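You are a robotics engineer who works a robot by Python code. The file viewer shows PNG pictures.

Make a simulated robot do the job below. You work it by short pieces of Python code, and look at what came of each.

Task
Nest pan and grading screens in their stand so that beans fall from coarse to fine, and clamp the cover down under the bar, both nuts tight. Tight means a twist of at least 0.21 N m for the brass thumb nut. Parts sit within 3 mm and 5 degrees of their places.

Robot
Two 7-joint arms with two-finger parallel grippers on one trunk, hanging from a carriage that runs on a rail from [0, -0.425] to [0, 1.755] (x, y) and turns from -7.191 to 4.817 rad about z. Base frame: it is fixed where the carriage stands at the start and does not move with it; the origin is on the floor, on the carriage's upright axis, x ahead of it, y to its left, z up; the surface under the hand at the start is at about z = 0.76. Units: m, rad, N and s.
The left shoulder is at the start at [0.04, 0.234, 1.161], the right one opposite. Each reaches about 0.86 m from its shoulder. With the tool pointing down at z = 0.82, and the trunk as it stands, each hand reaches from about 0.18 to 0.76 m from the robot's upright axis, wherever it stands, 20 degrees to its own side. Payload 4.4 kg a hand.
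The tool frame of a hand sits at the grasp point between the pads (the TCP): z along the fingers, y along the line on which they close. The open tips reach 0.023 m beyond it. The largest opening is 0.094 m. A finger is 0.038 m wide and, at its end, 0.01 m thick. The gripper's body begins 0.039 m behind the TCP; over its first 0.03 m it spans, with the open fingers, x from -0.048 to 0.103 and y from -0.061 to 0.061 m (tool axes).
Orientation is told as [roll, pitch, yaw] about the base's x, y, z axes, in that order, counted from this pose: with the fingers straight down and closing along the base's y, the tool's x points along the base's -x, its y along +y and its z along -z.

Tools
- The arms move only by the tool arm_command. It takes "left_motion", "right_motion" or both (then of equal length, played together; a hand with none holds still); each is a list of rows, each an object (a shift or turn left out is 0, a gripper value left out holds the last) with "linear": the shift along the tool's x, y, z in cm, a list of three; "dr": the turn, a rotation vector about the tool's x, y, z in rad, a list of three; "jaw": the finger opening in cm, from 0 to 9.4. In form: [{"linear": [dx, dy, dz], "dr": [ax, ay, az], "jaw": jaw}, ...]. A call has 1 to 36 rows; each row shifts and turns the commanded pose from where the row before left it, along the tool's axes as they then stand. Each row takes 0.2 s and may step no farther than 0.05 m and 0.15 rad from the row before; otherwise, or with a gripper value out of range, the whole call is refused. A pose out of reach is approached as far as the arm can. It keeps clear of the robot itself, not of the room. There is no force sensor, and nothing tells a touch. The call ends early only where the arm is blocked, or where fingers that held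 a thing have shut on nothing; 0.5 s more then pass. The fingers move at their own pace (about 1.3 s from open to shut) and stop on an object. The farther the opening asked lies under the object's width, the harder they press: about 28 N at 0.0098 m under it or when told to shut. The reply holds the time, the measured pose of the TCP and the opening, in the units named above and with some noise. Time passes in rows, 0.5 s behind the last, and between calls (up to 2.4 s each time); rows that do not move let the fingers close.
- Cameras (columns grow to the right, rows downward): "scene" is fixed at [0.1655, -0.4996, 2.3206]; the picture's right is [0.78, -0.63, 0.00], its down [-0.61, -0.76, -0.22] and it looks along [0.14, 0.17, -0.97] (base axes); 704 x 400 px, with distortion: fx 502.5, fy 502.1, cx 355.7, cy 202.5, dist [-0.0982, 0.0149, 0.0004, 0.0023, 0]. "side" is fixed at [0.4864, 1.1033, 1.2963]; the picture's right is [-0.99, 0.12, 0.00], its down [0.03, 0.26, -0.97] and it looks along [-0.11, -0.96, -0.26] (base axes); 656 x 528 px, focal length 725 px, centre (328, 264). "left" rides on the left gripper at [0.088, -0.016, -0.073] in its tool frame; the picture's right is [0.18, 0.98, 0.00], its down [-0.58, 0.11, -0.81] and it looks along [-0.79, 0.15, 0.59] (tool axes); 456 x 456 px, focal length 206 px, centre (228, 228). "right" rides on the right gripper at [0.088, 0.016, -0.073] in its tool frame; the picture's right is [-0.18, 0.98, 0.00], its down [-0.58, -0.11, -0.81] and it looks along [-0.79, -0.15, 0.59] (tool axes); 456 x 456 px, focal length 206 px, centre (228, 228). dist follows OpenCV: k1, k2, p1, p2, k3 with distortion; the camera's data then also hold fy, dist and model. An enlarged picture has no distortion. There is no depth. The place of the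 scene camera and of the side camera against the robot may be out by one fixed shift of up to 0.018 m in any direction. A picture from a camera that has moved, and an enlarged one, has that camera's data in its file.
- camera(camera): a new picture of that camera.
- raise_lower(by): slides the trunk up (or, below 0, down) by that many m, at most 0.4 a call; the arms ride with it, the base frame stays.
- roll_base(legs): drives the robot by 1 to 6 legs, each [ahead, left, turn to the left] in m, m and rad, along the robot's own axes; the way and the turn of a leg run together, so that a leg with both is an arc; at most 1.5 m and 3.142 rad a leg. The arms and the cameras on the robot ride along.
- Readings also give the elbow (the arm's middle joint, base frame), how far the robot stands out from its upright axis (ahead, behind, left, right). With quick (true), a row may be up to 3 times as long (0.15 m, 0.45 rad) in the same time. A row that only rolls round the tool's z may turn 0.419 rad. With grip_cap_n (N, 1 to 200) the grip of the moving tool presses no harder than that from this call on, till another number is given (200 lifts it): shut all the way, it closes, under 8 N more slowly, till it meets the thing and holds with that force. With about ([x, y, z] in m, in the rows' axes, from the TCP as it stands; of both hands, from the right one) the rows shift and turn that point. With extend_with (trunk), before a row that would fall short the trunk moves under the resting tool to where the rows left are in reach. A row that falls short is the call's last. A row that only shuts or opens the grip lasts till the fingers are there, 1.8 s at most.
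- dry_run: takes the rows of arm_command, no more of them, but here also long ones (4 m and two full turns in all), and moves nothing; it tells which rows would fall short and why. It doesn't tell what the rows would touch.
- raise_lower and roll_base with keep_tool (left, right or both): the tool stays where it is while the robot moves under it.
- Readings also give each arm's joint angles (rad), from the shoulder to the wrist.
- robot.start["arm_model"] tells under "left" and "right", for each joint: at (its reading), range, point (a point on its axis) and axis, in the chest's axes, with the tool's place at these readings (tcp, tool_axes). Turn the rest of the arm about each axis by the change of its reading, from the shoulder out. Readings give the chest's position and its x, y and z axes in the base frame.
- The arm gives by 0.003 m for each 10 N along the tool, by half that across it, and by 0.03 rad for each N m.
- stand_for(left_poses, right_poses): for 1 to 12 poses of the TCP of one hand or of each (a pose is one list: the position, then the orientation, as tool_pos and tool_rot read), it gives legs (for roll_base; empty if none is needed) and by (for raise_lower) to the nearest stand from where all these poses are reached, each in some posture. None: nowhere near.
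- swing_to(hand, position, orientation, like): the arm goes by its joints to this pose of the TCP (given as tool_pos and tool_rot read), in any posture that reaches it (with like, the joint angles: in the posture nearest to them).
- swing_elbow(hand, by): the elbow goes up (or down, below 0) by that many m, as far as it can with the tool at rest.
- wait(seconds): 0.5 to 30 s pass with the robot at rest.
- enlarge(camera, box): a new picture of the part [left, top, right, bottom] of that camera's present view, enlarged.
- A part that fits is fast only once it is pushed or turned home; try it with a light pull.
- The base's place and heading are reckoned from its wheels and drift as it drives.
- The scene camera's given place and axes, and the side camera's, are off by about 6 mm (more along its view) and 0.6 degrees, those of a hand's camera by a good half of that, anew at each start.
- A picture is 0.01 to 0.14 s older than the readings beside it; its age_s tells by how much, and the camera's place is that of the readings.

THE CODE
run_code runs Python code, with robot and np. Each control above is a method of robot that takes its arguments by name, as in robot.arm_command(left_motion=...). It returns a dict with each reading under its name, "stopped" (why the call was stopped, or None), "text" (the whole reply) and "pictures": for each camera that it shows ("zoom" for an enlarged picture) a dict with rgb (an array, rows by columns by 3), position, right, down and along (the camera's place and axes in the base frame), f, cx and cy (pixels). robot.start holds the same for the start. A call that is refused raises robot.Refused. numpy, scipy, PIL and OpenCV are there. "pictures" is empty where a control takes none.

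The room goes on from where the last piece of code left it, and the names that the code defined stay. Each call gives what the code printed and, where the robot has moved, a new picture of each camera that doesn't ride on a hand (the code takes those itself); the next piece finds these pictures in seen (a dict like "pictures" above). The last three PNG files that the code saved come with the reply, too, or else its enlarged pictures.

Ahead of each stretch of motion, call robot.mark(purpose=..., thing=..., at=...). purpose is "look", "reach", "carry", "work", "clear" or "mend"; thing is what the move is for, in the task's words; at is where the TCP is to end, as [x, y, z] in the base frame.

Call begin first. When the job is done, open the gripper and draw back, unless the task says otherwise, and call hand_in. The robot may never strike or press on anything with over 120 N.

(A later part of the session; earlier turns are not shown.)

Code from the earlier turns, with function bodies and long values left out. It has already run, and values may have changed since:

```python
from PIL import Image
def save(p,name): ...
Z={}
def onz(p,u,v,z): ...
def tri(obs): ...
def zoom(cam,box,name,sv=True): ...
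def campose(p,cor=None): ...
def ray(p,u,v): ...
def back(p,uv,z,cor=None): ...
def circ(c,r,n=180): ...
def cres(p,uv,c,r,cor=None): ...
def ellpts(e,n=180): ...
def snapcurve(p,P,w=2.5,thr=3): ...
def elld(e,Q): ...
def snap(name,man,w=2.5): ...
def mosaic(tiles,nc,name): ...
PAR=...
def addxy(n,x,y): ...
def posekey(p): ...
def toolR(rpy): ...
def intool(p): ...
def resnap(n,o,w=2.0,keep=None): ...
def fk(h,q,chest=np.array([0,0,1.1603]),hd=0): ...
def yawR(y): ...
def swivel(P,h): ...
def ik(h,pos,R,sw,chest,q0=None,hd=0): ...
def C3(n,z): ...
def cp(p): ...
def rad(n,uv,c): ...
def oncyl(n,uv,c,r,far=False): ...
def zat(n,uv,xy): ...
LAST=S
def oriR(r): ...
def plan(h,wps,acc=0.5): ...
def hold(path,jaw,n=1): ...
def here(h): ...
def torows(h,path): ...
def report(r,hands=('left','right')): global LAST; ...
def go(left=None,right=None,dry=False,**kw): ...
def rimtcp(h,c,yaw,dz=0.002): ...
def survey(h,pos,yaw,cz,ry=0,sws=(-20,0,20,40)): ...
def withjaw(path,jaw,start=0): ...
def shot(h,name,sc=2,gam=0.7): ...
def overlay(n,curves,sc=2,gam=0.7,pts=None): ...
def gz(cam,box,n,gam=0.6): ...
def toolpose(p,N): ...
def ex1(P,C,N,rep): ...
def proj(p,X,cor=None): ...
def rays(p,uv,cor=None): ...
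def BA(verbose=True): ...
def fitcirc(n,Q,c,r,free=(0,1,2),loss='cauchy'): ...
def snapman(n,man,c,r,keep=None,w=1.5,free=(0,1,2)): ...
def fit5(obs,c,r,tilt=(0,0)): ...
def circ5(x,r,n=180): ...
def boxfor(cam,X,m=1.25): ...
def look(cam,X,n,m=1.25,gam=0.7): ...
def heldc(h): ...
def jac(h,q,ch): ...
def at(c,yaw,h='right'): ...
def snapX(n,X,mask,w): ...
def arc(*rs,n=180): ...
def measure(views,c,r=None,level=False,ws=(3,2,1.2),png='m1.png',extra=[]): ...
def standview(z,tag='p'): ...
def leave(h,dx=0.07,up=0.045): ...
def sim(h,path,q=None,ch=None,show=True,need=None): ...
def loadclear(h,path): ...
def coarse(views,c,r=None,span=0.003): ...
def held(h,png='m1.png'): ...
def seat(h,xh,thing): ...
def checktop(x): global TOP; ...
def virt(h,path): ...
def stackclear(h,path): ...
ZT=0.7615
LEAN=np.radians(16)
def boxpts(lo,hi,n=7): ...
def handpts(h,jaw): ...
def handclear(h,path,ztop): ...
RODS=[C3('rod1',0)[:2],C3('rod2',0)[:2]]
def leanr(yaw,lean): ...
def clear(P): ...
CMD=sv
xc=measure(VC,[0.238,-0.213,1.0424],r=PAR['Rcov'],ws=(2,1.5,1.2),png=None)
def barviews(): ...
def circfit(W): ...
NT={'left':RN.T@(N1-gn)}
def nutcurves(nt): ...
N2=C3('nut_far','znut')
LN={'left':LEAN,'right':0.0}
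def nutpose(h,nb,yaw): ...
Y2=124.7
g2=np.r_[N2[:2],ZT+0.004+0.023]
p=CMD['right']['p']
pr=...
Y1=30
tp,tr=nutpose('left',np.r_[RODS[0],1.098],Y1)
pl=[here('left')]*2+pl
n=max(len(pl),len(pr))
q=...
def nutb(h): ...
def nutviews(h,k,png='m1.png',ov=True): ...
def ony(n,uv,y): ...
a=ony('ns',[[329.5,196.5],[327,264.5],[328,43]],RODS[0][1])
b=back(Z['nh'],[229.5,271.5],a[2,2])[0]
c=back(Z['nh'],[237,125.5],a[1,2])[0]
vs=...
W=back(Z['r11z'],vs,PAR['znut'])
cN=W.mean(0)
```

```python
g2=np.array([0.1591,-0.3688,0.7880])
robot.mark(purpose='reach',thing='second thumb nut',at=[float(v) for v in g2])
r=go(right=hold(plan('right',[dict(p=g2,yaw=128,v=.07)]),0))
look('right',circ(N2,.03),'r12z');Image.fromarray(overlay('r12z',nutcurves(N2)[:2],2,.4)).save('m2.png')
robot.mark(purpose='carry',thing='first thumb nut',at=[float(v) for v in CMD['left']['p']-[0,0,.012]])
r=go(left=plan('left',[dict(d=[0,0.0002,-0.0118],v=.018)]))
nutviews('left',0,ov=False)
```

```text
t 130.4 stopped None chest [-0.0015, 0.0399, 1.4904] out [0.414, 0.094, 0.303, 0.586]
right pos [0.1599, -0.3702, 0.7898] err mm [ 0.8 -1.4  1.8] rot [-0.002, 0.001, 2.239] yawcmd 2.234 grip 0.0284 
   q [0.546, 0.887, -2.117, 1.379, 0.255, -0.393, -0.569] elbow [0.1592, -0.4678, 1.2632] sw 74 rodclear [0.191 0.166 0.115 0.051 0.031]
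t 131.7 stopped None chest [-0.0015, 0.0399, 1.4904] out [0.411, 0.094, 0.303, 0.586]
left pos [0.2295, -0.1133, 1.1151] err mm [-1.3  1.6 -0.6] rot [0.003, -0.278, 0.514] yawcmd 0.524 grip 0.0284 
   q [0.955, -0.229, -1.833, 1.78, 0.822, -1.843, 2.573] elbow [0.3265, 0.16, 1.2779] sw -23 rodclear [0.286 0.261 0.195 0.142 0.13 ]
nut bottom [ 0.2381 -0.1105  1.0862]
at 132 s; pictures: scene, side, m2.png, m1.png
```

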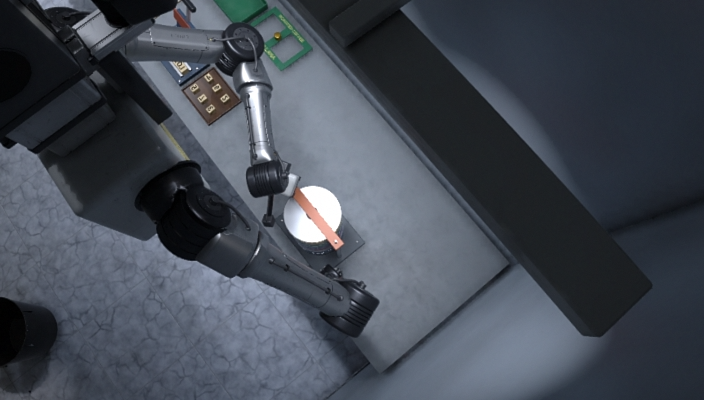

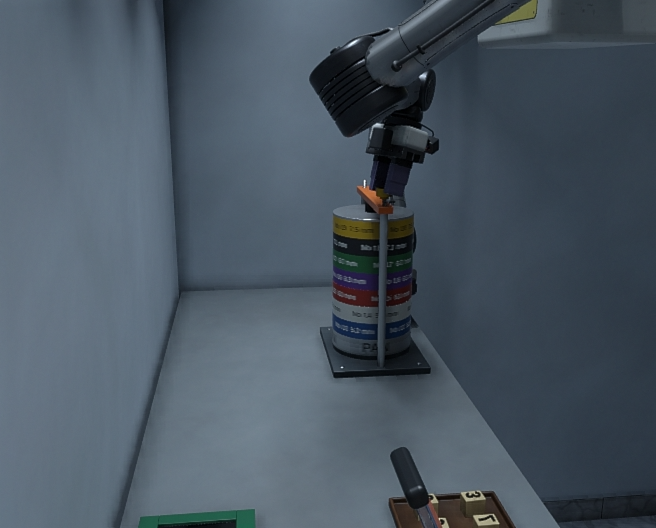

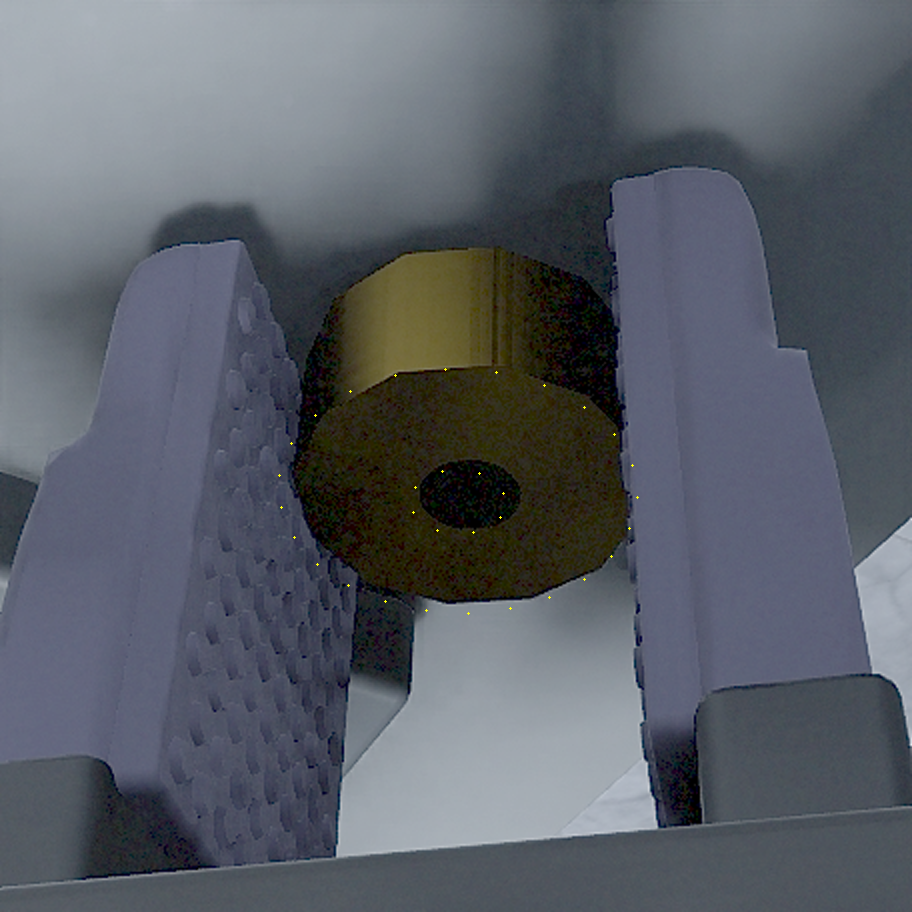

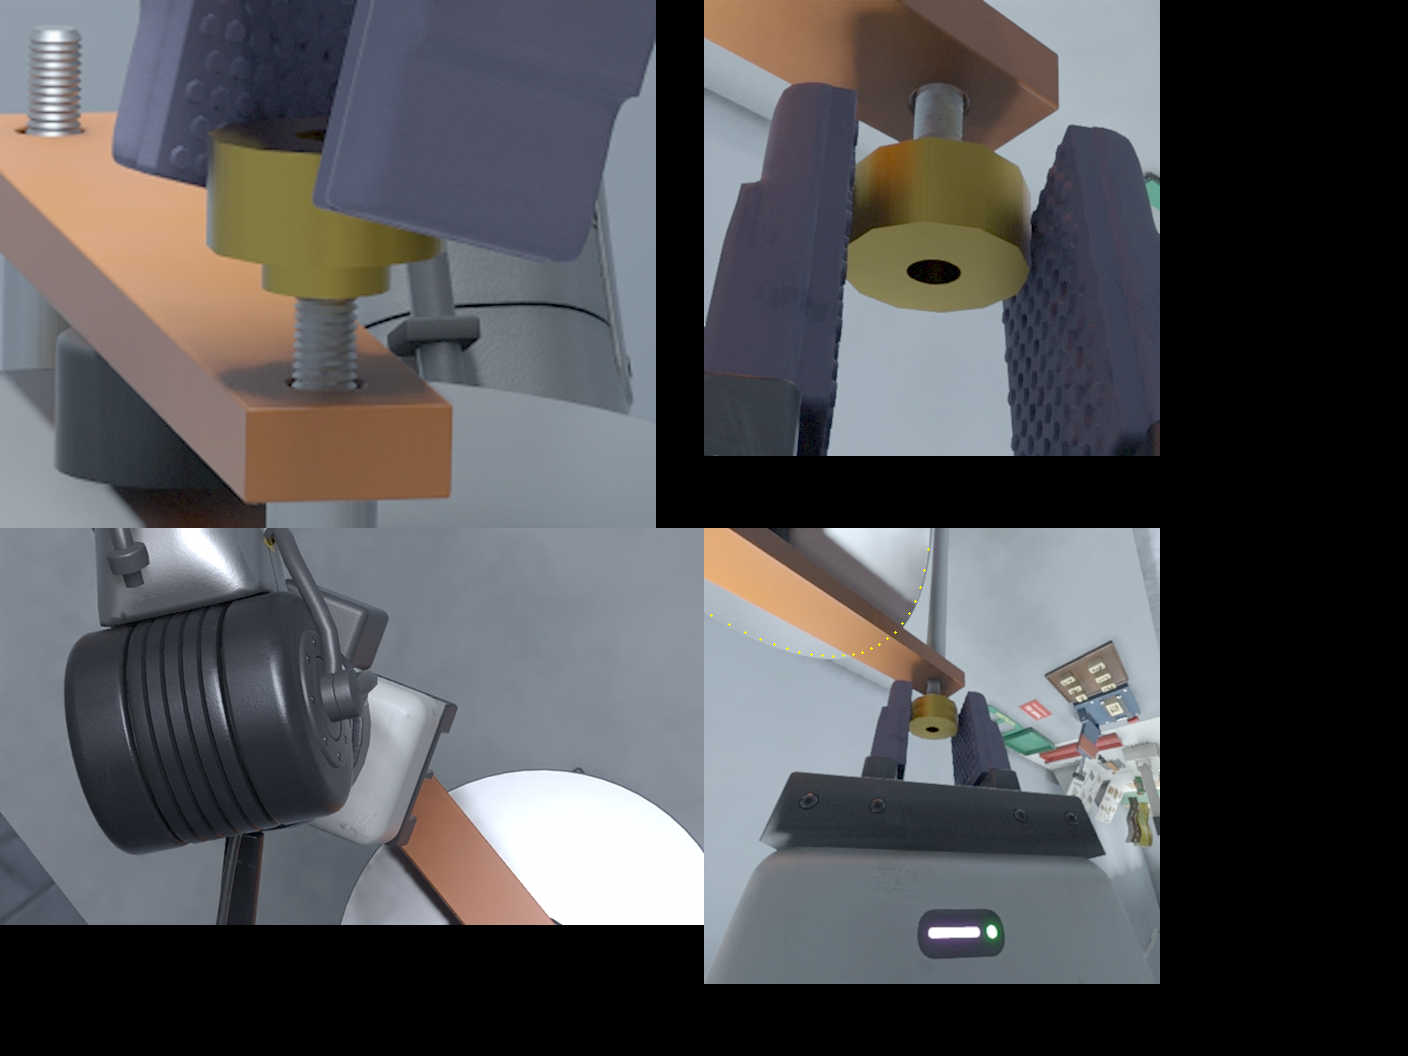

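```python
r=go(left=plan('left',[dict(d=[0,0,-0.006],v=.018)]))
nutviews('left',0,ov=False)
```

```text
t 132.6 stopped None chest [-0.0015, 0.0398, 1.4904] out [0.41, 0.094, 0.303, 0.586]
left pos [0.2299, -0.114, 1.1107] err mm [-0.9  0.9  1. ] rot [0.005, -0.278, 0.514] yawcmd 0.524 grip 0.0284 
   q [0.949, -0.227, -1.841, 1.77, 0.813, -1.833, 2.569] elbow [0.3257, 0.1595, 1.2737] sw -23 rodclear [0.285 0.26  0.192 0.137 0.124]
nut bottom [ 0.2381 -0.1105  1.0802]
at 133 s; pictures: scene, side, m1.png
```

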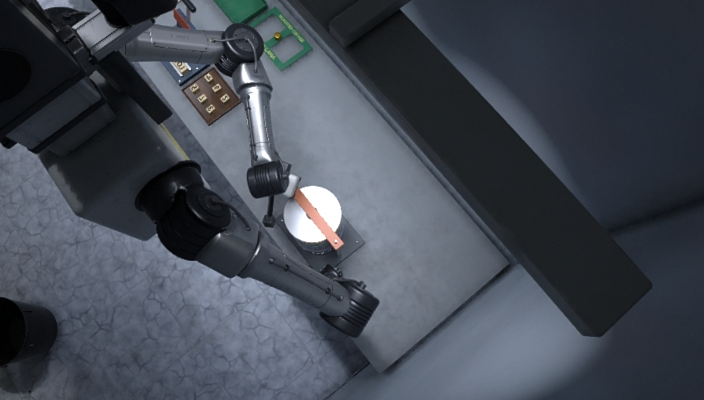

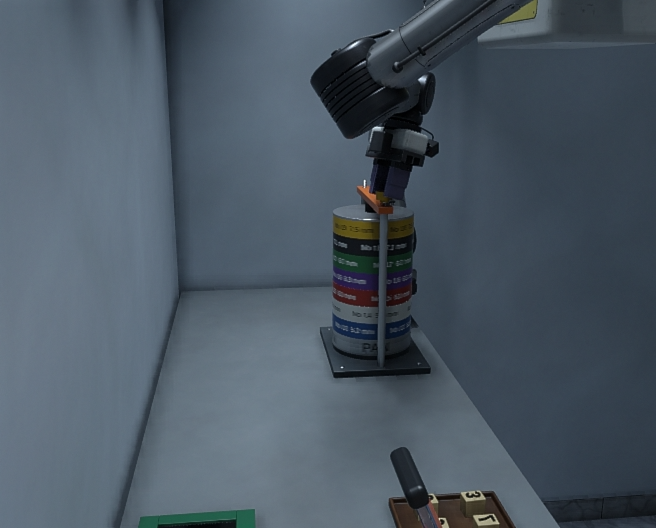

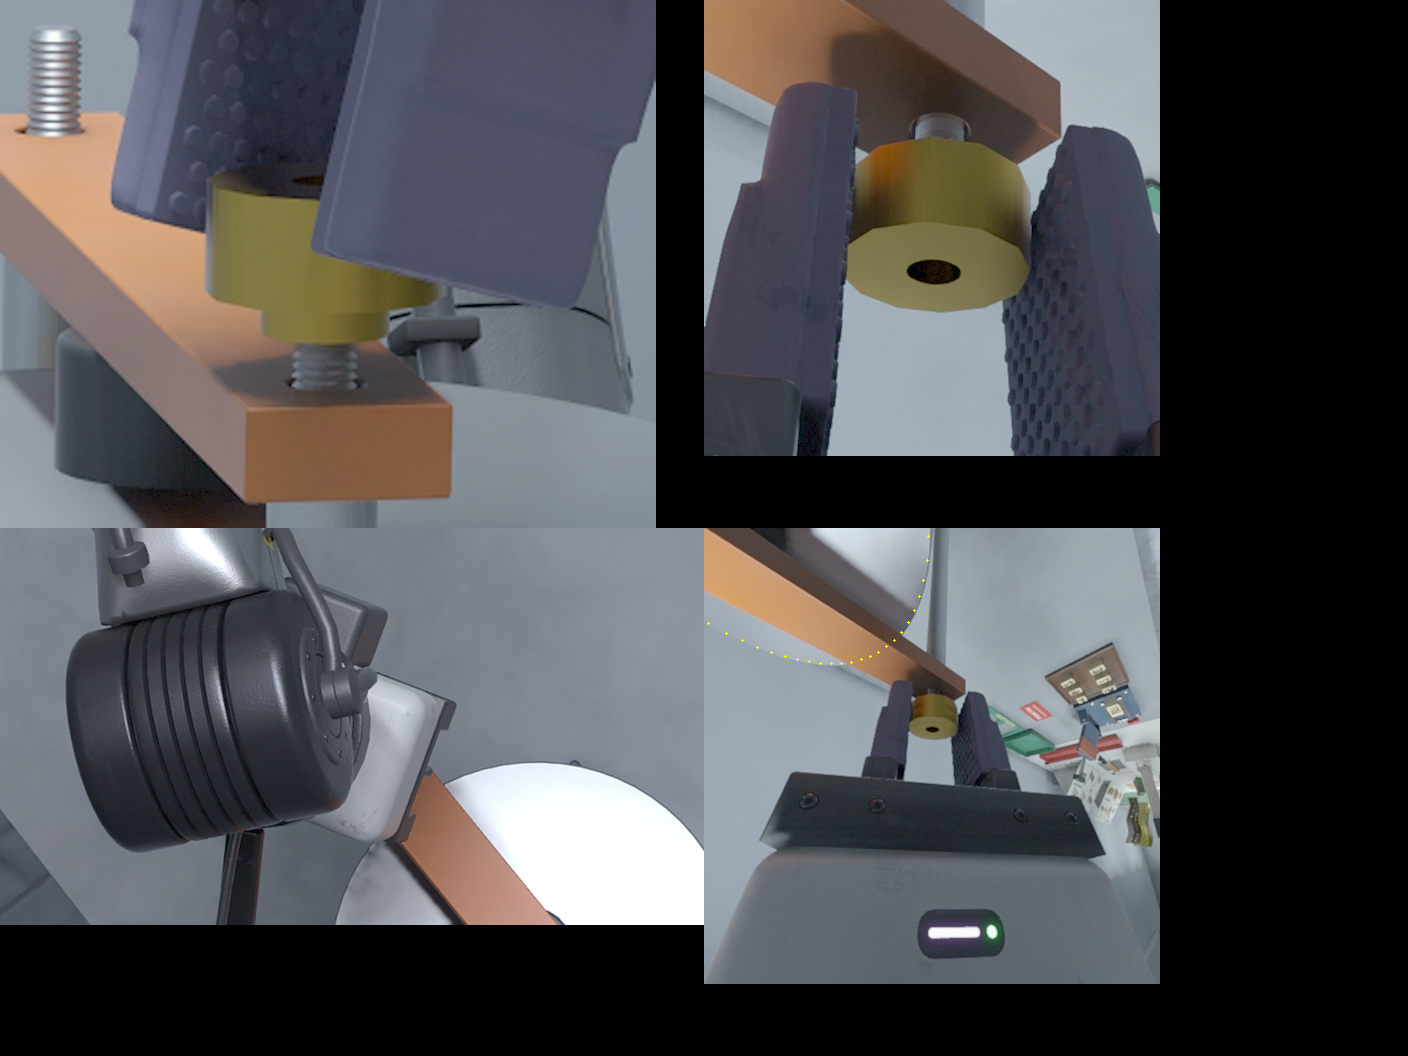

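```python
r=go(left=plan('left',[dict(d=[0,0,-0.004],v=.018)]))
nutviews('left',0,ov=False)
```

```text
t 133.2 stopped None chest [-0.0015, 0.0399, 1.4905] out [0.409, 0.094, 0.303, 0.586]
left pos [0.2299, -0.1144, 1.1077] err mm [-0.9  0.5  2. ] rot [0.005, -0.278, 0.514] yawcmd 0.524 grip 0.0284 
   q [0.946, -0.229, -1.843, 1.766, 0.81, -1.831, 2.567] elbow [0.3238, 0.1624, 1.2733] sw -23 rodclear [0.284 0.259 0.191 0.136 0.123]
nut bottom [ 0.2381 -0.1105  1.0762]
at 133 s; pictures: scene, side, m1.png
```

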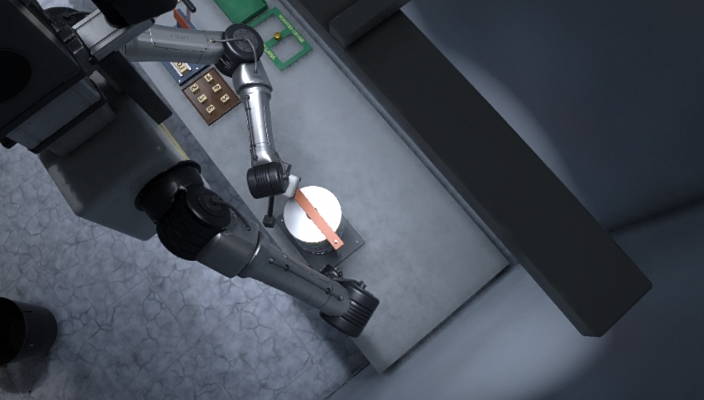

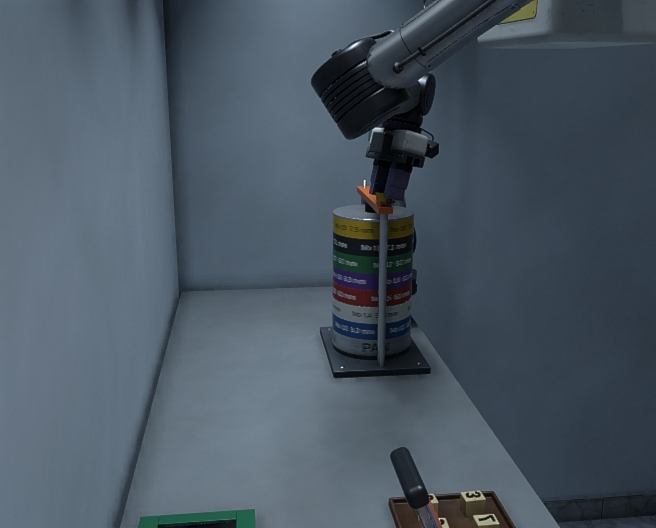

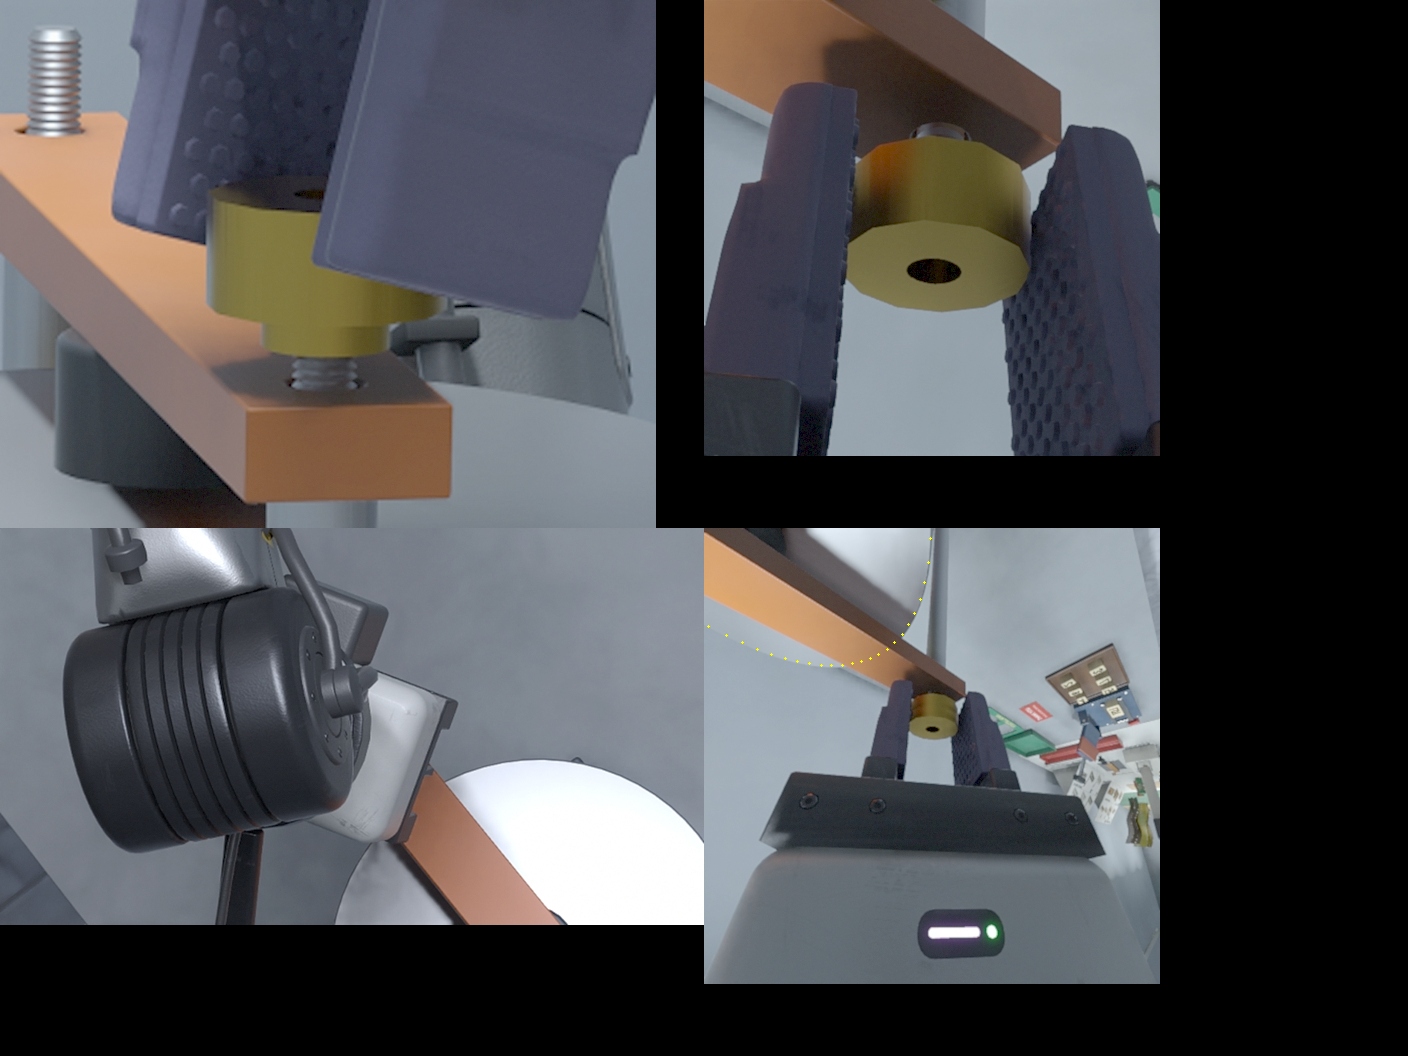

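```python
NT['left']=np.array([-0.0043,0.0001,0.0133])
def turn(h,deg,dz,step=None,dxy=(0,0)):
    step=step or (0.145 if LN[h] else 0.3)
    nb=nutb(h);y0=np.degrees(CMD[h]['r'][2]);n=int(np.ceil(abs(np.radians(deg))/step+1))
    w=np.ones(n);w[0]=w[-1]=.5;s=np.cumsum(w)/w.sum();out=[]
    for k in s:
        p,r=nutpose(h,nb+np.r_[dxy,dz]*k,y0+deg*k);out.append((p,r,CMD[h]['jaw']))
    return out
robot.mark(purpose='work',thing='first thumb nut',at=[float(v) for v in CMD['left']['p']])
pl=turn('left',-120,0.0);sim('left',pl);handclear('left',pl,1.072)
r=go(left=pl);nutviews('left',0,ov=False)
```

```text
SIM left n 16 end sw 15 elbow [0.395 0.182 1.417] minclear [0.289 0.264 0.195 0.135 0.12 ] min elbow y 0.162 q [ 1.42 -0.18 -2.17  1.94  0.97 -0.9   0.8 ] lim [1.55 0.18 0.39 0.56 1.9  0.2  0.48]
hand to rods/stack mm [[-5, -5, -5, -5, -5, -5, -5, -5, -5, -5, -5, -5, -5, -5, -5, -6], [6, 6, 9, 10, 12, 12, 12, 13, 13, 13, 13, 15, 15, 15, 15, 15]]
t 137.0 stopped None chest [0.0003, 0.0399, 1.4916] out [0.469, 0.094, 0.3, 0.586]
left pos [0.2379, -0.1023, 1.1068] err mm [0.5 0.8 1.1] rot [0.003, -0.278, -1.574] yawcmd -1.571 grip 0.0284 
   q [1.381, -0.157, -2.14, 1.944, 0.956, -0.949, 0.773] elbow [0.3944, 0.1897, 1.4072] sw 12 rodclear [0.411 0.386 0.307 0.143 0.123]
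nut bottom [ 0.2375 -0.1109  1.0761]
at 137 s; pictures: scene, side, m1.png
```

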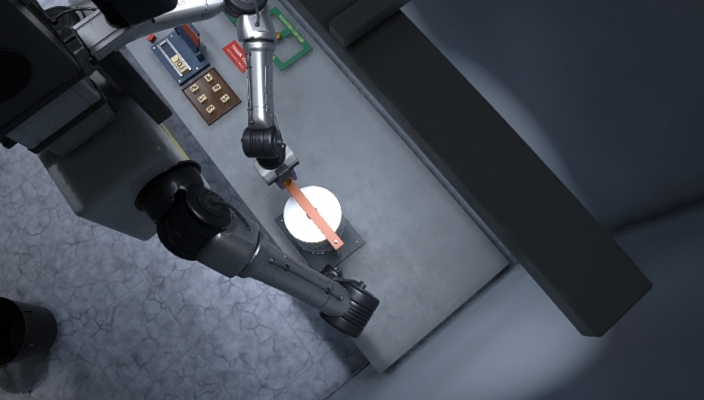

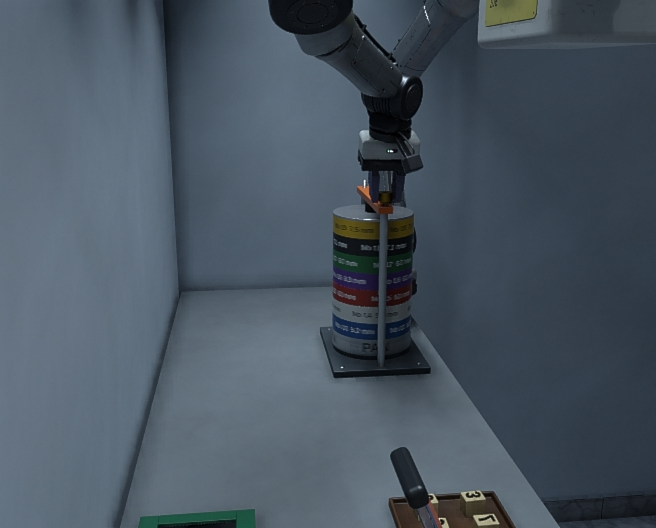

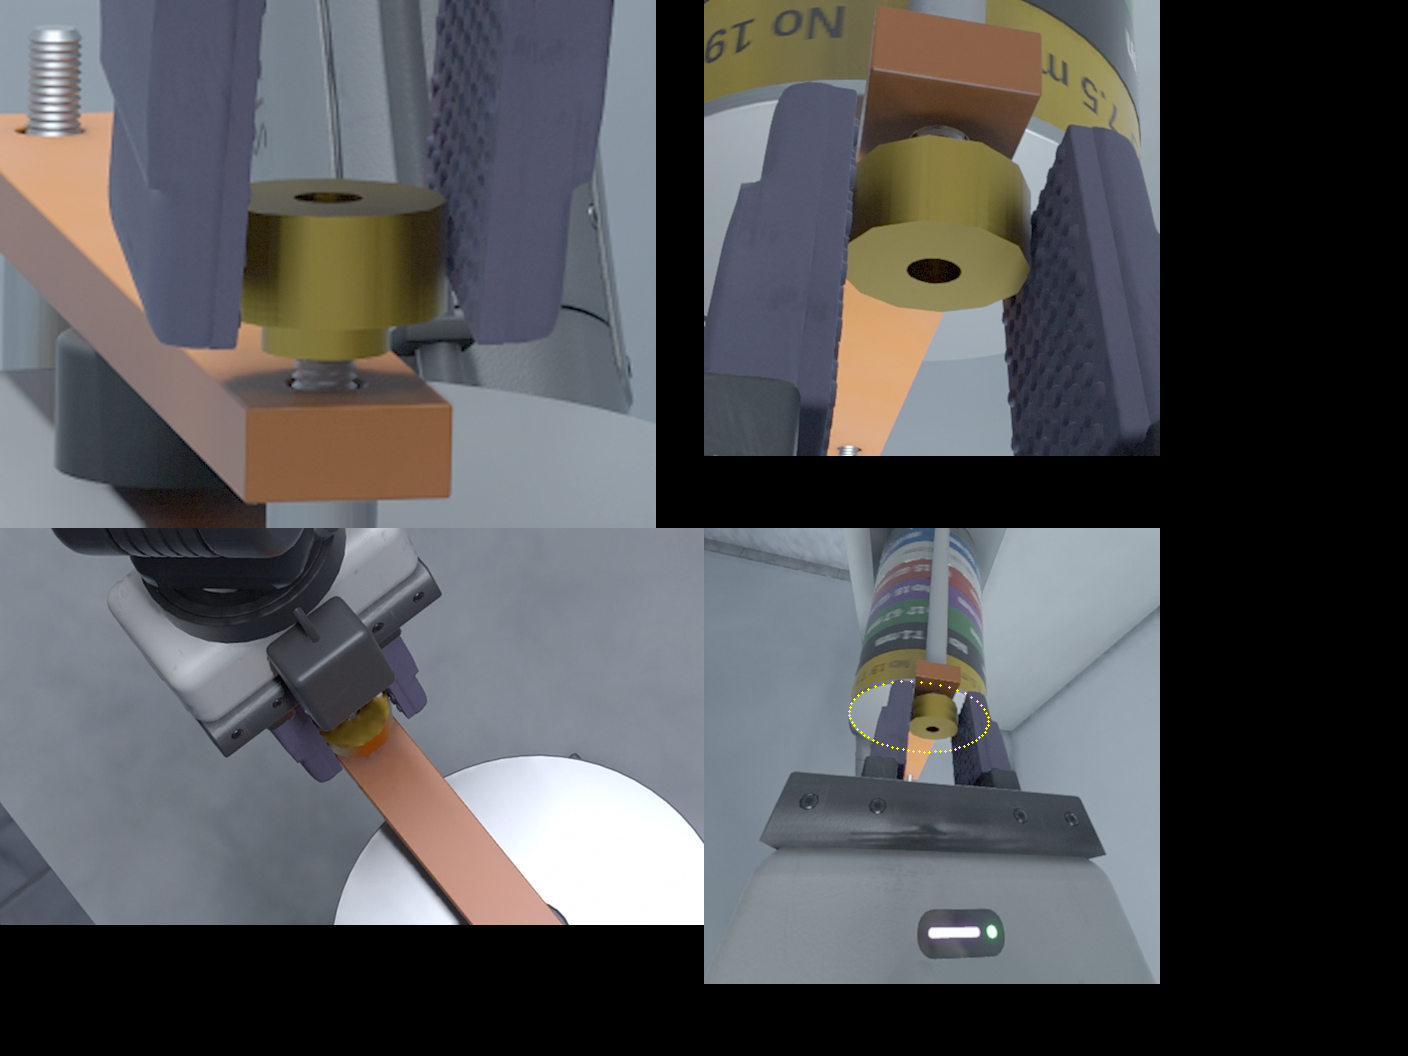

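```python
pl=turn('left',-135,0.0005);sim('left',pl)
r=go(left=pl);nutviews('left',0,ov=False)
t,R=toolpose(Z['r12z'],{});c=back(Z['r12z'],[235,247],PAR['znut'])[0];print(R.T@(c-t),t-CMD['right']['p'])
```

```text
SIM left n 18 end sw 23 elbow [0.373 0.106 1.443] minclear [0.384 0.359 0.291 0.14  0.12 ] min elbow y 0.106 q [ 1.48 -0.4  -2.19  1.6   1.75 -1.1  -2.03] lim [1.43 0.   0.32 0.58 1.1  0.91 0.98]
t 140.9 stopped None chest [0.0005, 0.0396, 1.4918] out [0.445, 0.094, 0.305, 0.586]
left pos [0.2428, -0.1164, 1.1079] err mm [-0.3 -0.1  1.7] rot [0.0, -0.277, 2.352] yawcmd -3.927 grip 0.0284 
   q [1.278, -0.284, -2.005, 1.599, 1.529, -1.351, -2.007] elbow [0.3728, 0.1411, 1.3777] sw 4 rodclear [0.353 0.328 0.262 0.143 0.123]
nut bottom [ 0.2375 -0.1109  1.0766]
[0.0001 0.0002 0.0088] [-0.     -0.0009  0.    ]
at 141 s; pictures: scene, side, m1.png
```

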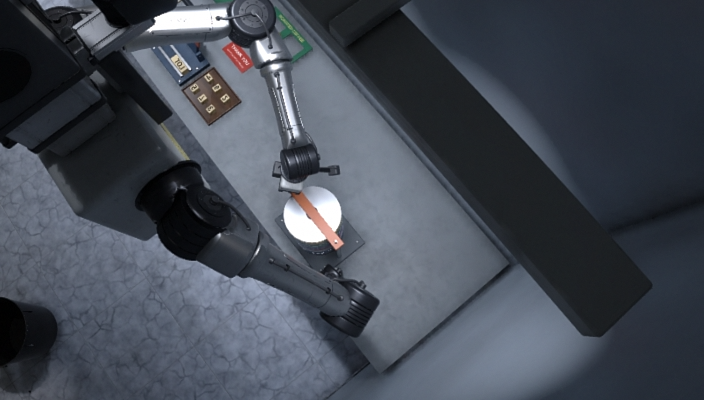

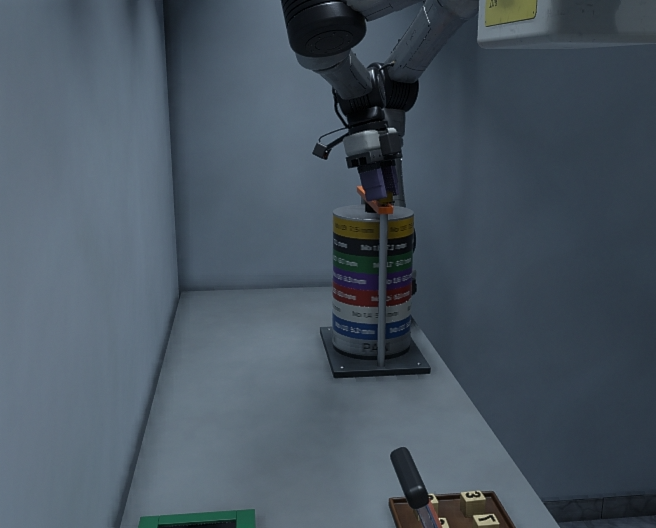

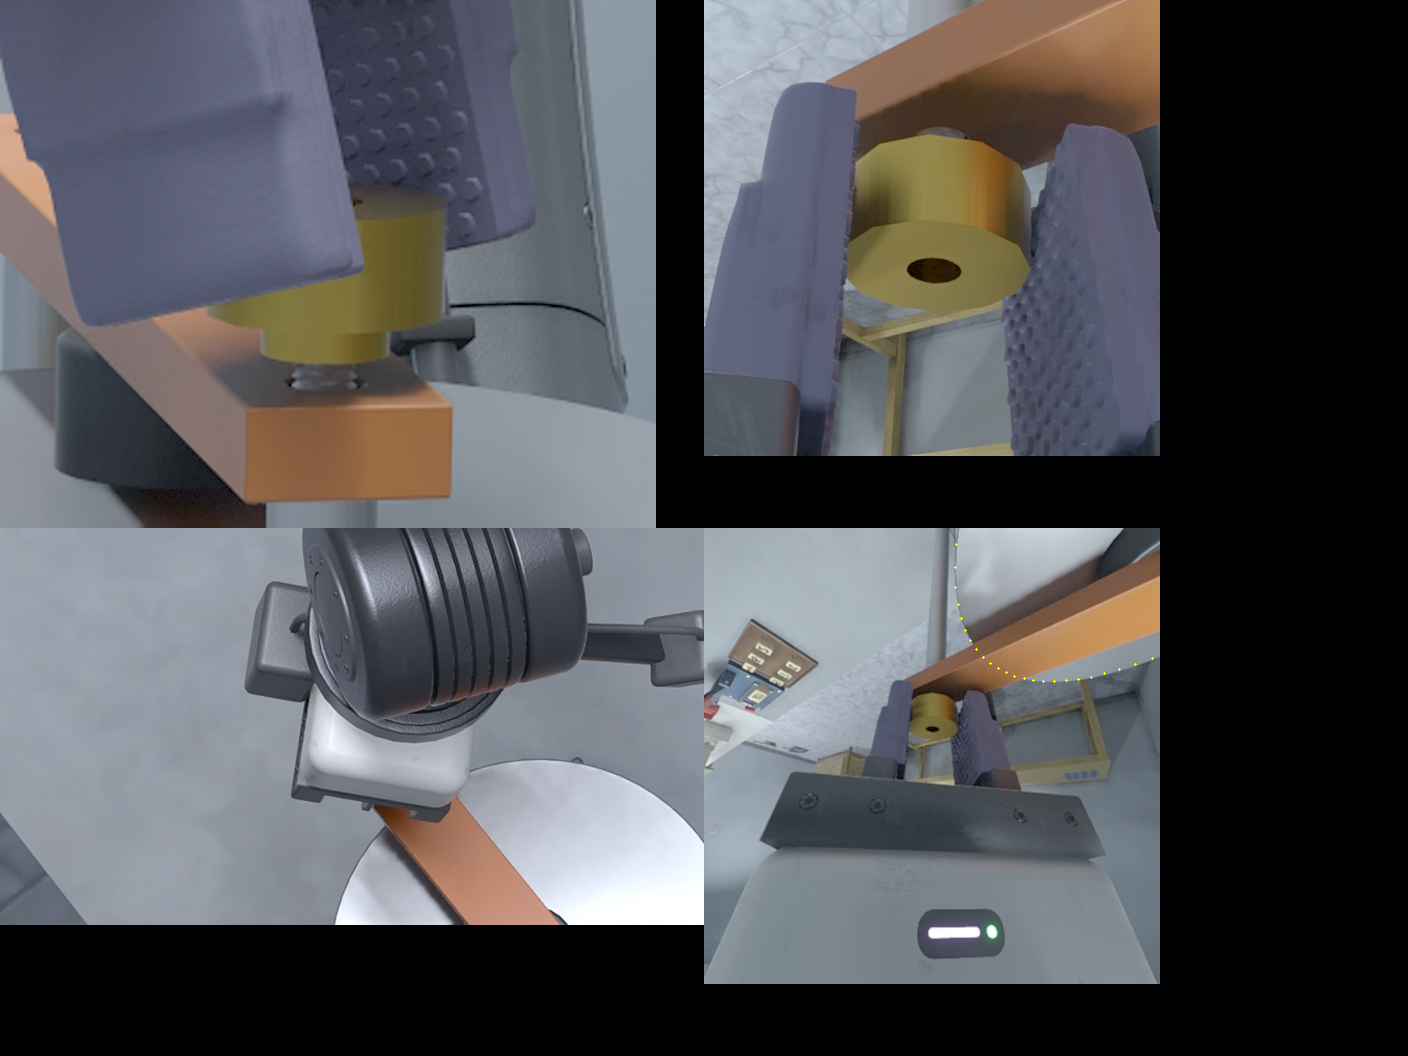

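```python
NT['right']=np.array([0,0.0001,0.0098])
def rolls(start,deg,step=0.40):
    p,r,j=start;n=int(np.ceil(abs(np.radians(deg))/step+1));w=np.ones(n);w[0]=w[-1]=.5;s=np.cumsum(w)/w.sum()
    return [(p.copy(),r+[0,0,np.radians(deg)*k],j) for k in s]
def apart(pl,pr):
    n=max(len(pl),len(pr));o=[]
    from scipy.spatial import cKDTree
    for i in range(n):
        a=pl[min(i,len(pl)-1)];b=pr[min(i,len(pr)-1)]
        o.append(cKDTree(handpts('left',a[2])@oriR(a[1]).T+a[0]).query(handpts('right',b[2])@oriR(b[1]).T+b[0])[0].min())
    print('hands apart mm',(1000*np.array(o)).round().astype(int).tolist());return min(o)
JN=3.8
robot.mark(purpose='work',thing='first thumb nut',at=[0.2378,-0.1108,1.103])
go(left=hold([here('left')],JN)[1:])
pl=plan('left',[dict(p=[0.2378,-0.1108,1.1029],tilt=[0,0],yaw=-215,v=.2)]);pl=pl+rolls(pl[-1],230)
YR0=215;tp,_=nutpose('right',np.r_[RODS[1]+[-0.0005,0.0008],1.097],YR0);p=CMD['right']['p']
pr=plan('right',[dict(p=p+[-.004,-.008,.12],b=.05,v=.16),dict(p=[0.155,-0.39,1.135],yaw=185,b=.05,v=.21),dict(p=tp+[0,0,.012],yaw=YR0,b=.009,v=.18),dict(p=tp,v=.05)])
sim('left',pl);sim('right',pr,need=0.02);handclear('right',pr,1.072);apart(pl,pr)
r=None
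a=(pl[-1][0],np.array([0,0,np.radians(30)]),3.8);apart([a]+rolls(a,-270),[pr[-1]]+rolls(pr[-1],-270))
robot.mark(purpose='carry',thing='second thumb nut (right hand); the left hand winds back on the first',at=[float(v) for v in tp])
r=go(left=pl,right=pr)
LN['left']=0.0;NT['left']=np.array([0,0,0.008])
nutviews('left',0,'m2.png',ov=False);Z['ns_l']=Z['ns'];Z['nh_l']=Z['nh'];nutviews('right',1)
```

```text
t 141.7 stopped None chest [0.0002, 0.0396, 1.4918] out [0.444, 0.094, 0.306, 0.586]
left pos [0.2407, -0.117, 1.1074] err mm [-2.4 -0.7  1.2] rot [0.0, -0.279, 2.352] yawcmd -3.927 grip 0.0382 
   q [1.274, -0.286, -2.007, 1.599, 1.527, -1.351, -2.007] elbow [0.3737, 0.1417, 1.3732] sw 4 rodclear [0.352 0.327 0.26  0.141 0.121]
SIM left n 17 end sw -50 elbow [0.257 0.207 1.192] minclear [0.279 0.254 0.183 0.126 0.118] min elbow y 0.144 q [ 0.62 -0.1  -1.49  1.79  0.64 -1.87  1.95] lim [1.67 0.12 0.51 0.72 1.36 0.13 1.03]
SIM right n 21 end sw 26 elbow [ 0.107 -0.563  1.454] minclear [0.2   0.175 0.121 0.049 0.029] min elbow y -0.570 q [ 1.25  1.44 -2.09  2.42  0.86 -1.1  -2.58] lim [1.7  0.78 0.19 0.05 1.99 0.89 0.41]
hand to rods/stack mm [[28, 30, 32, 34, 36, 35, 34, 33, 34, 37, 44, 61, 80, 74, 61, 44, 30, 21, 20, 17, 8], [33, 35, 38, 40, 42, 44, 47, 51, 52, 52, 51, 58, 81, 89, 73, 56, 41, 41, 42, 39, 30]]
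hands apart mm [201, 190, 180, 168, 160, 161, 160, 161, 172, 174, 175, 173, 163, 151, 142, 122, 106, 92, 79, 73, 73]
hands apart mm [76, 71, 79, 70, 90, 90, 90, 90, 90, 71, 79, 70, 48, 31]
t 146.3 stopped None chest [0.0002, 0.0396, 1.4911] out [0.361, 0.094, 0.297, 0.674]
left pos [0.2372, -0.1099, 1.1038] err mm [-0.6  0.9  0.9] rot [0.001, 0.003, 0.259] yawcmd 0.262 grip 0.0382 
   q [0.721, -0.093, -1.573, 1.792, 0.749, -1.805, 2.044] elbow [0.2847, 0.2097, 1.212] sw -42 rodclear [0.289 0.264 0.194 0.131 0.119]
right pos [0.2381, -0.3136, 1.1255] err mm [0.9 0.1 0.7] rot [0.0, -0.003, -2.534] yawcmd 3.752 grip 0.0284 
   q [1.019, 1.457, -1.834, 2.423, 0.866, -1.127, -2.609] elbow [0.0963, -0.5647, 1.4458] sw 24 rodclear [0.369 0.379 0.303 0.16  0.14 ]
nut bottom [ 0.2378 -0.1108  1.0769]
nut bottom [ 0.2373 -0.3138  1.097 ]
at 146 s; pictures: scene, side, m2.png, m1.png
```

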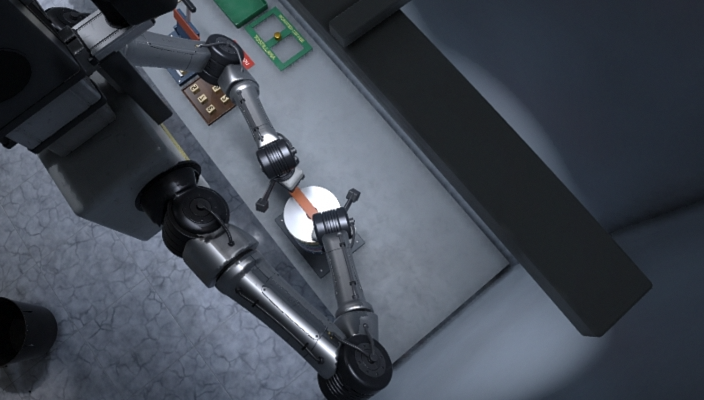

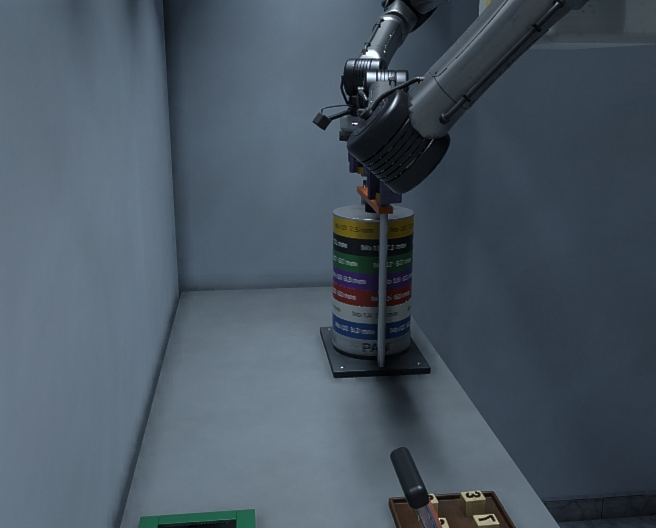

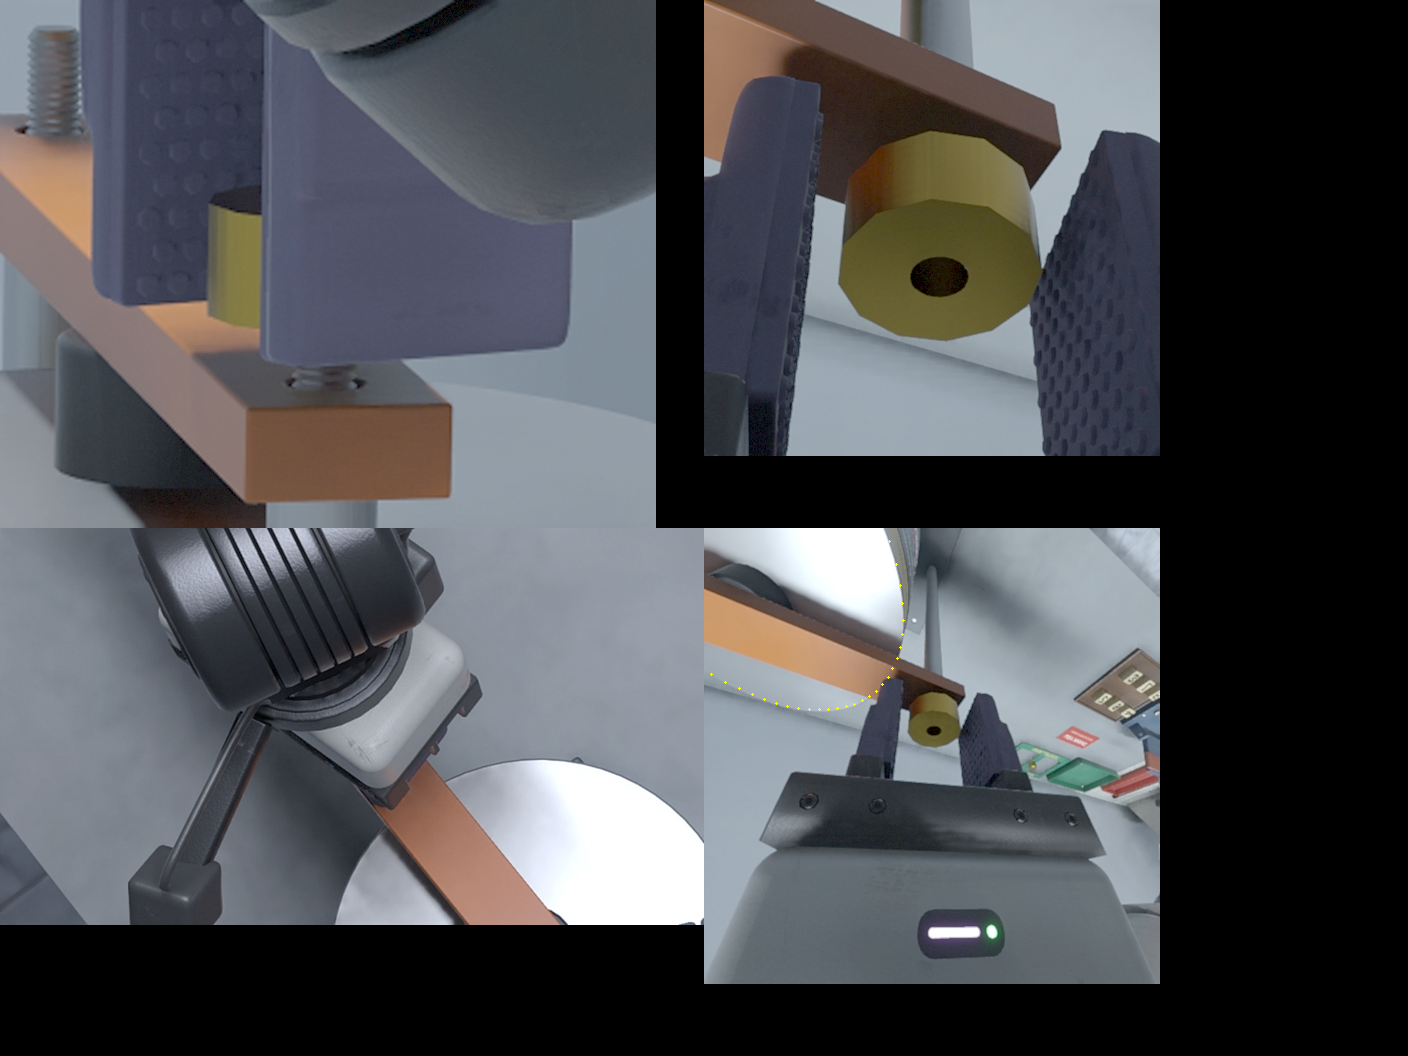

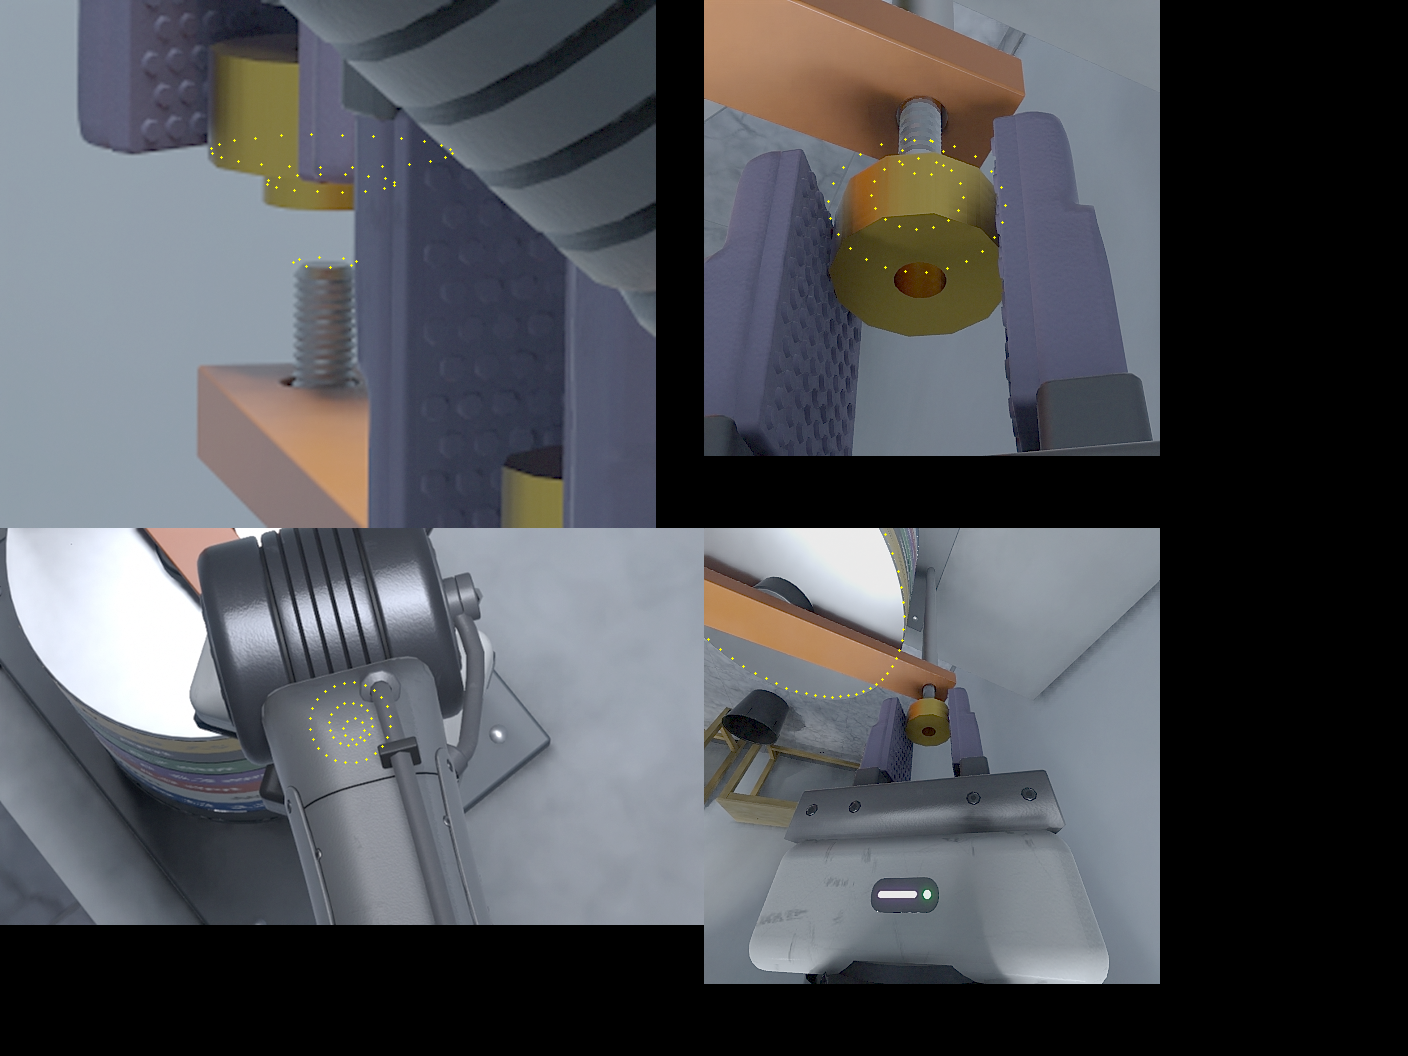

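```python
t,R=toolpose(Z['nh'],{});nt=R.T@(back(Z['nh'],[216,279.5],t[2]-0.0095)[0]-t);print('nut2 in tool',nt)
o,d=rays(intool(Z['nh']),[[216,145],[216.3,115]]);print('stud line in tool',o+d*((nt[0]-o[0])/d[:,0])[:,None])
print(ony('ns',[[263,200],[209,160],[324.5,263]],RODS[1][1]))
vs=np.array([(838,268),(847,234),(877,209),(921,198),(971,204),(1015,228),(1042,265),(1036,301),(1002,329),(947,341),(890,332),(851,305)])-[704,0.]
for zz in(0.007,0.008,0.009):
    W=back(intool(Z['nh_l']),vs,zz);print('nut1 in tool',W.mean(0),np.linalg.norm(W-W.mean(0),axis=1).mean(),(np.degrees(np.arctan2(*(W-W.mean(0))[:,1::-1].T))%30).mean())
p,R=CMD['left']['p'],oriR(CMD['left']['r'])
F=np.array([[sx*.0185,sy*(.0195+k),.0228] for sx in(-1,1) for sy in(-1,1) for k in(0,.004)])@R.T+p
Image.fromarray(overlay('ns_l',[F],2,.5)).save('m1.png')
a=rolls(here('left'),-250,.3);b=rolls(here('right'),-265,.3);sim('left',a);sim('right',b);apart(a,b);go(left=a,right=b,dry=True)
```

```text
nut2 in tool [-0.0005 -0.      0.0095]
stud line in tool [[-0.0005 -0.0005  0.0439]
 [-0.0005 -0.0005  0.0531]]
[[ 0.2457 -0.3146  1.0949]
 [ 0.2526 -0.3146  1.1   ]
 [ 0.2379 -0.3146  1.0869]]
nut1 in tool [ 0.002 -0.001  0.007] 0.014673105703331127 14.964951170486165
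nut1 in tool [ 0.001  -0.0008  0.008 ] 0.014861637798980356 14.964951170486167
nut1 in tool [-0.     -0.0006  0.009 ] 0.015050169894629581 14.964951170486168
SIM left n 16 end sw 14 elbow [0.383 0.141 1.414] minclear [0.294 0.269 0.198 0.132 0.118] min elbow y 0.141 q [ 1.4  -0.29 -2.13  1.79  1.27 -1.12 -1.9 ] lim [1.57 0.11 0.43 0.72 1.59 0.23 1.08]
SIM right n 17 end sw 22 elbow [ 0.092 -0.563  1.44 ] minclear [0.367 0.376 0.3   0.16  0.14 ] min elbow y -0.563 q [ 0.82  1.46 -1.62  2.42  0.86 -1.14  2.  ] lim [1.96 1.11 0.74 0.09 2.   0.86 0.54]
hands apart mm [74, 74, 75, 78, 88, 90, 90, 90, 90, 88, 76, 75, 74, 73, 79, 51, 35]
DRY 17 every row is in reach
at 146 s; pictures: scene, side, m1.png
```

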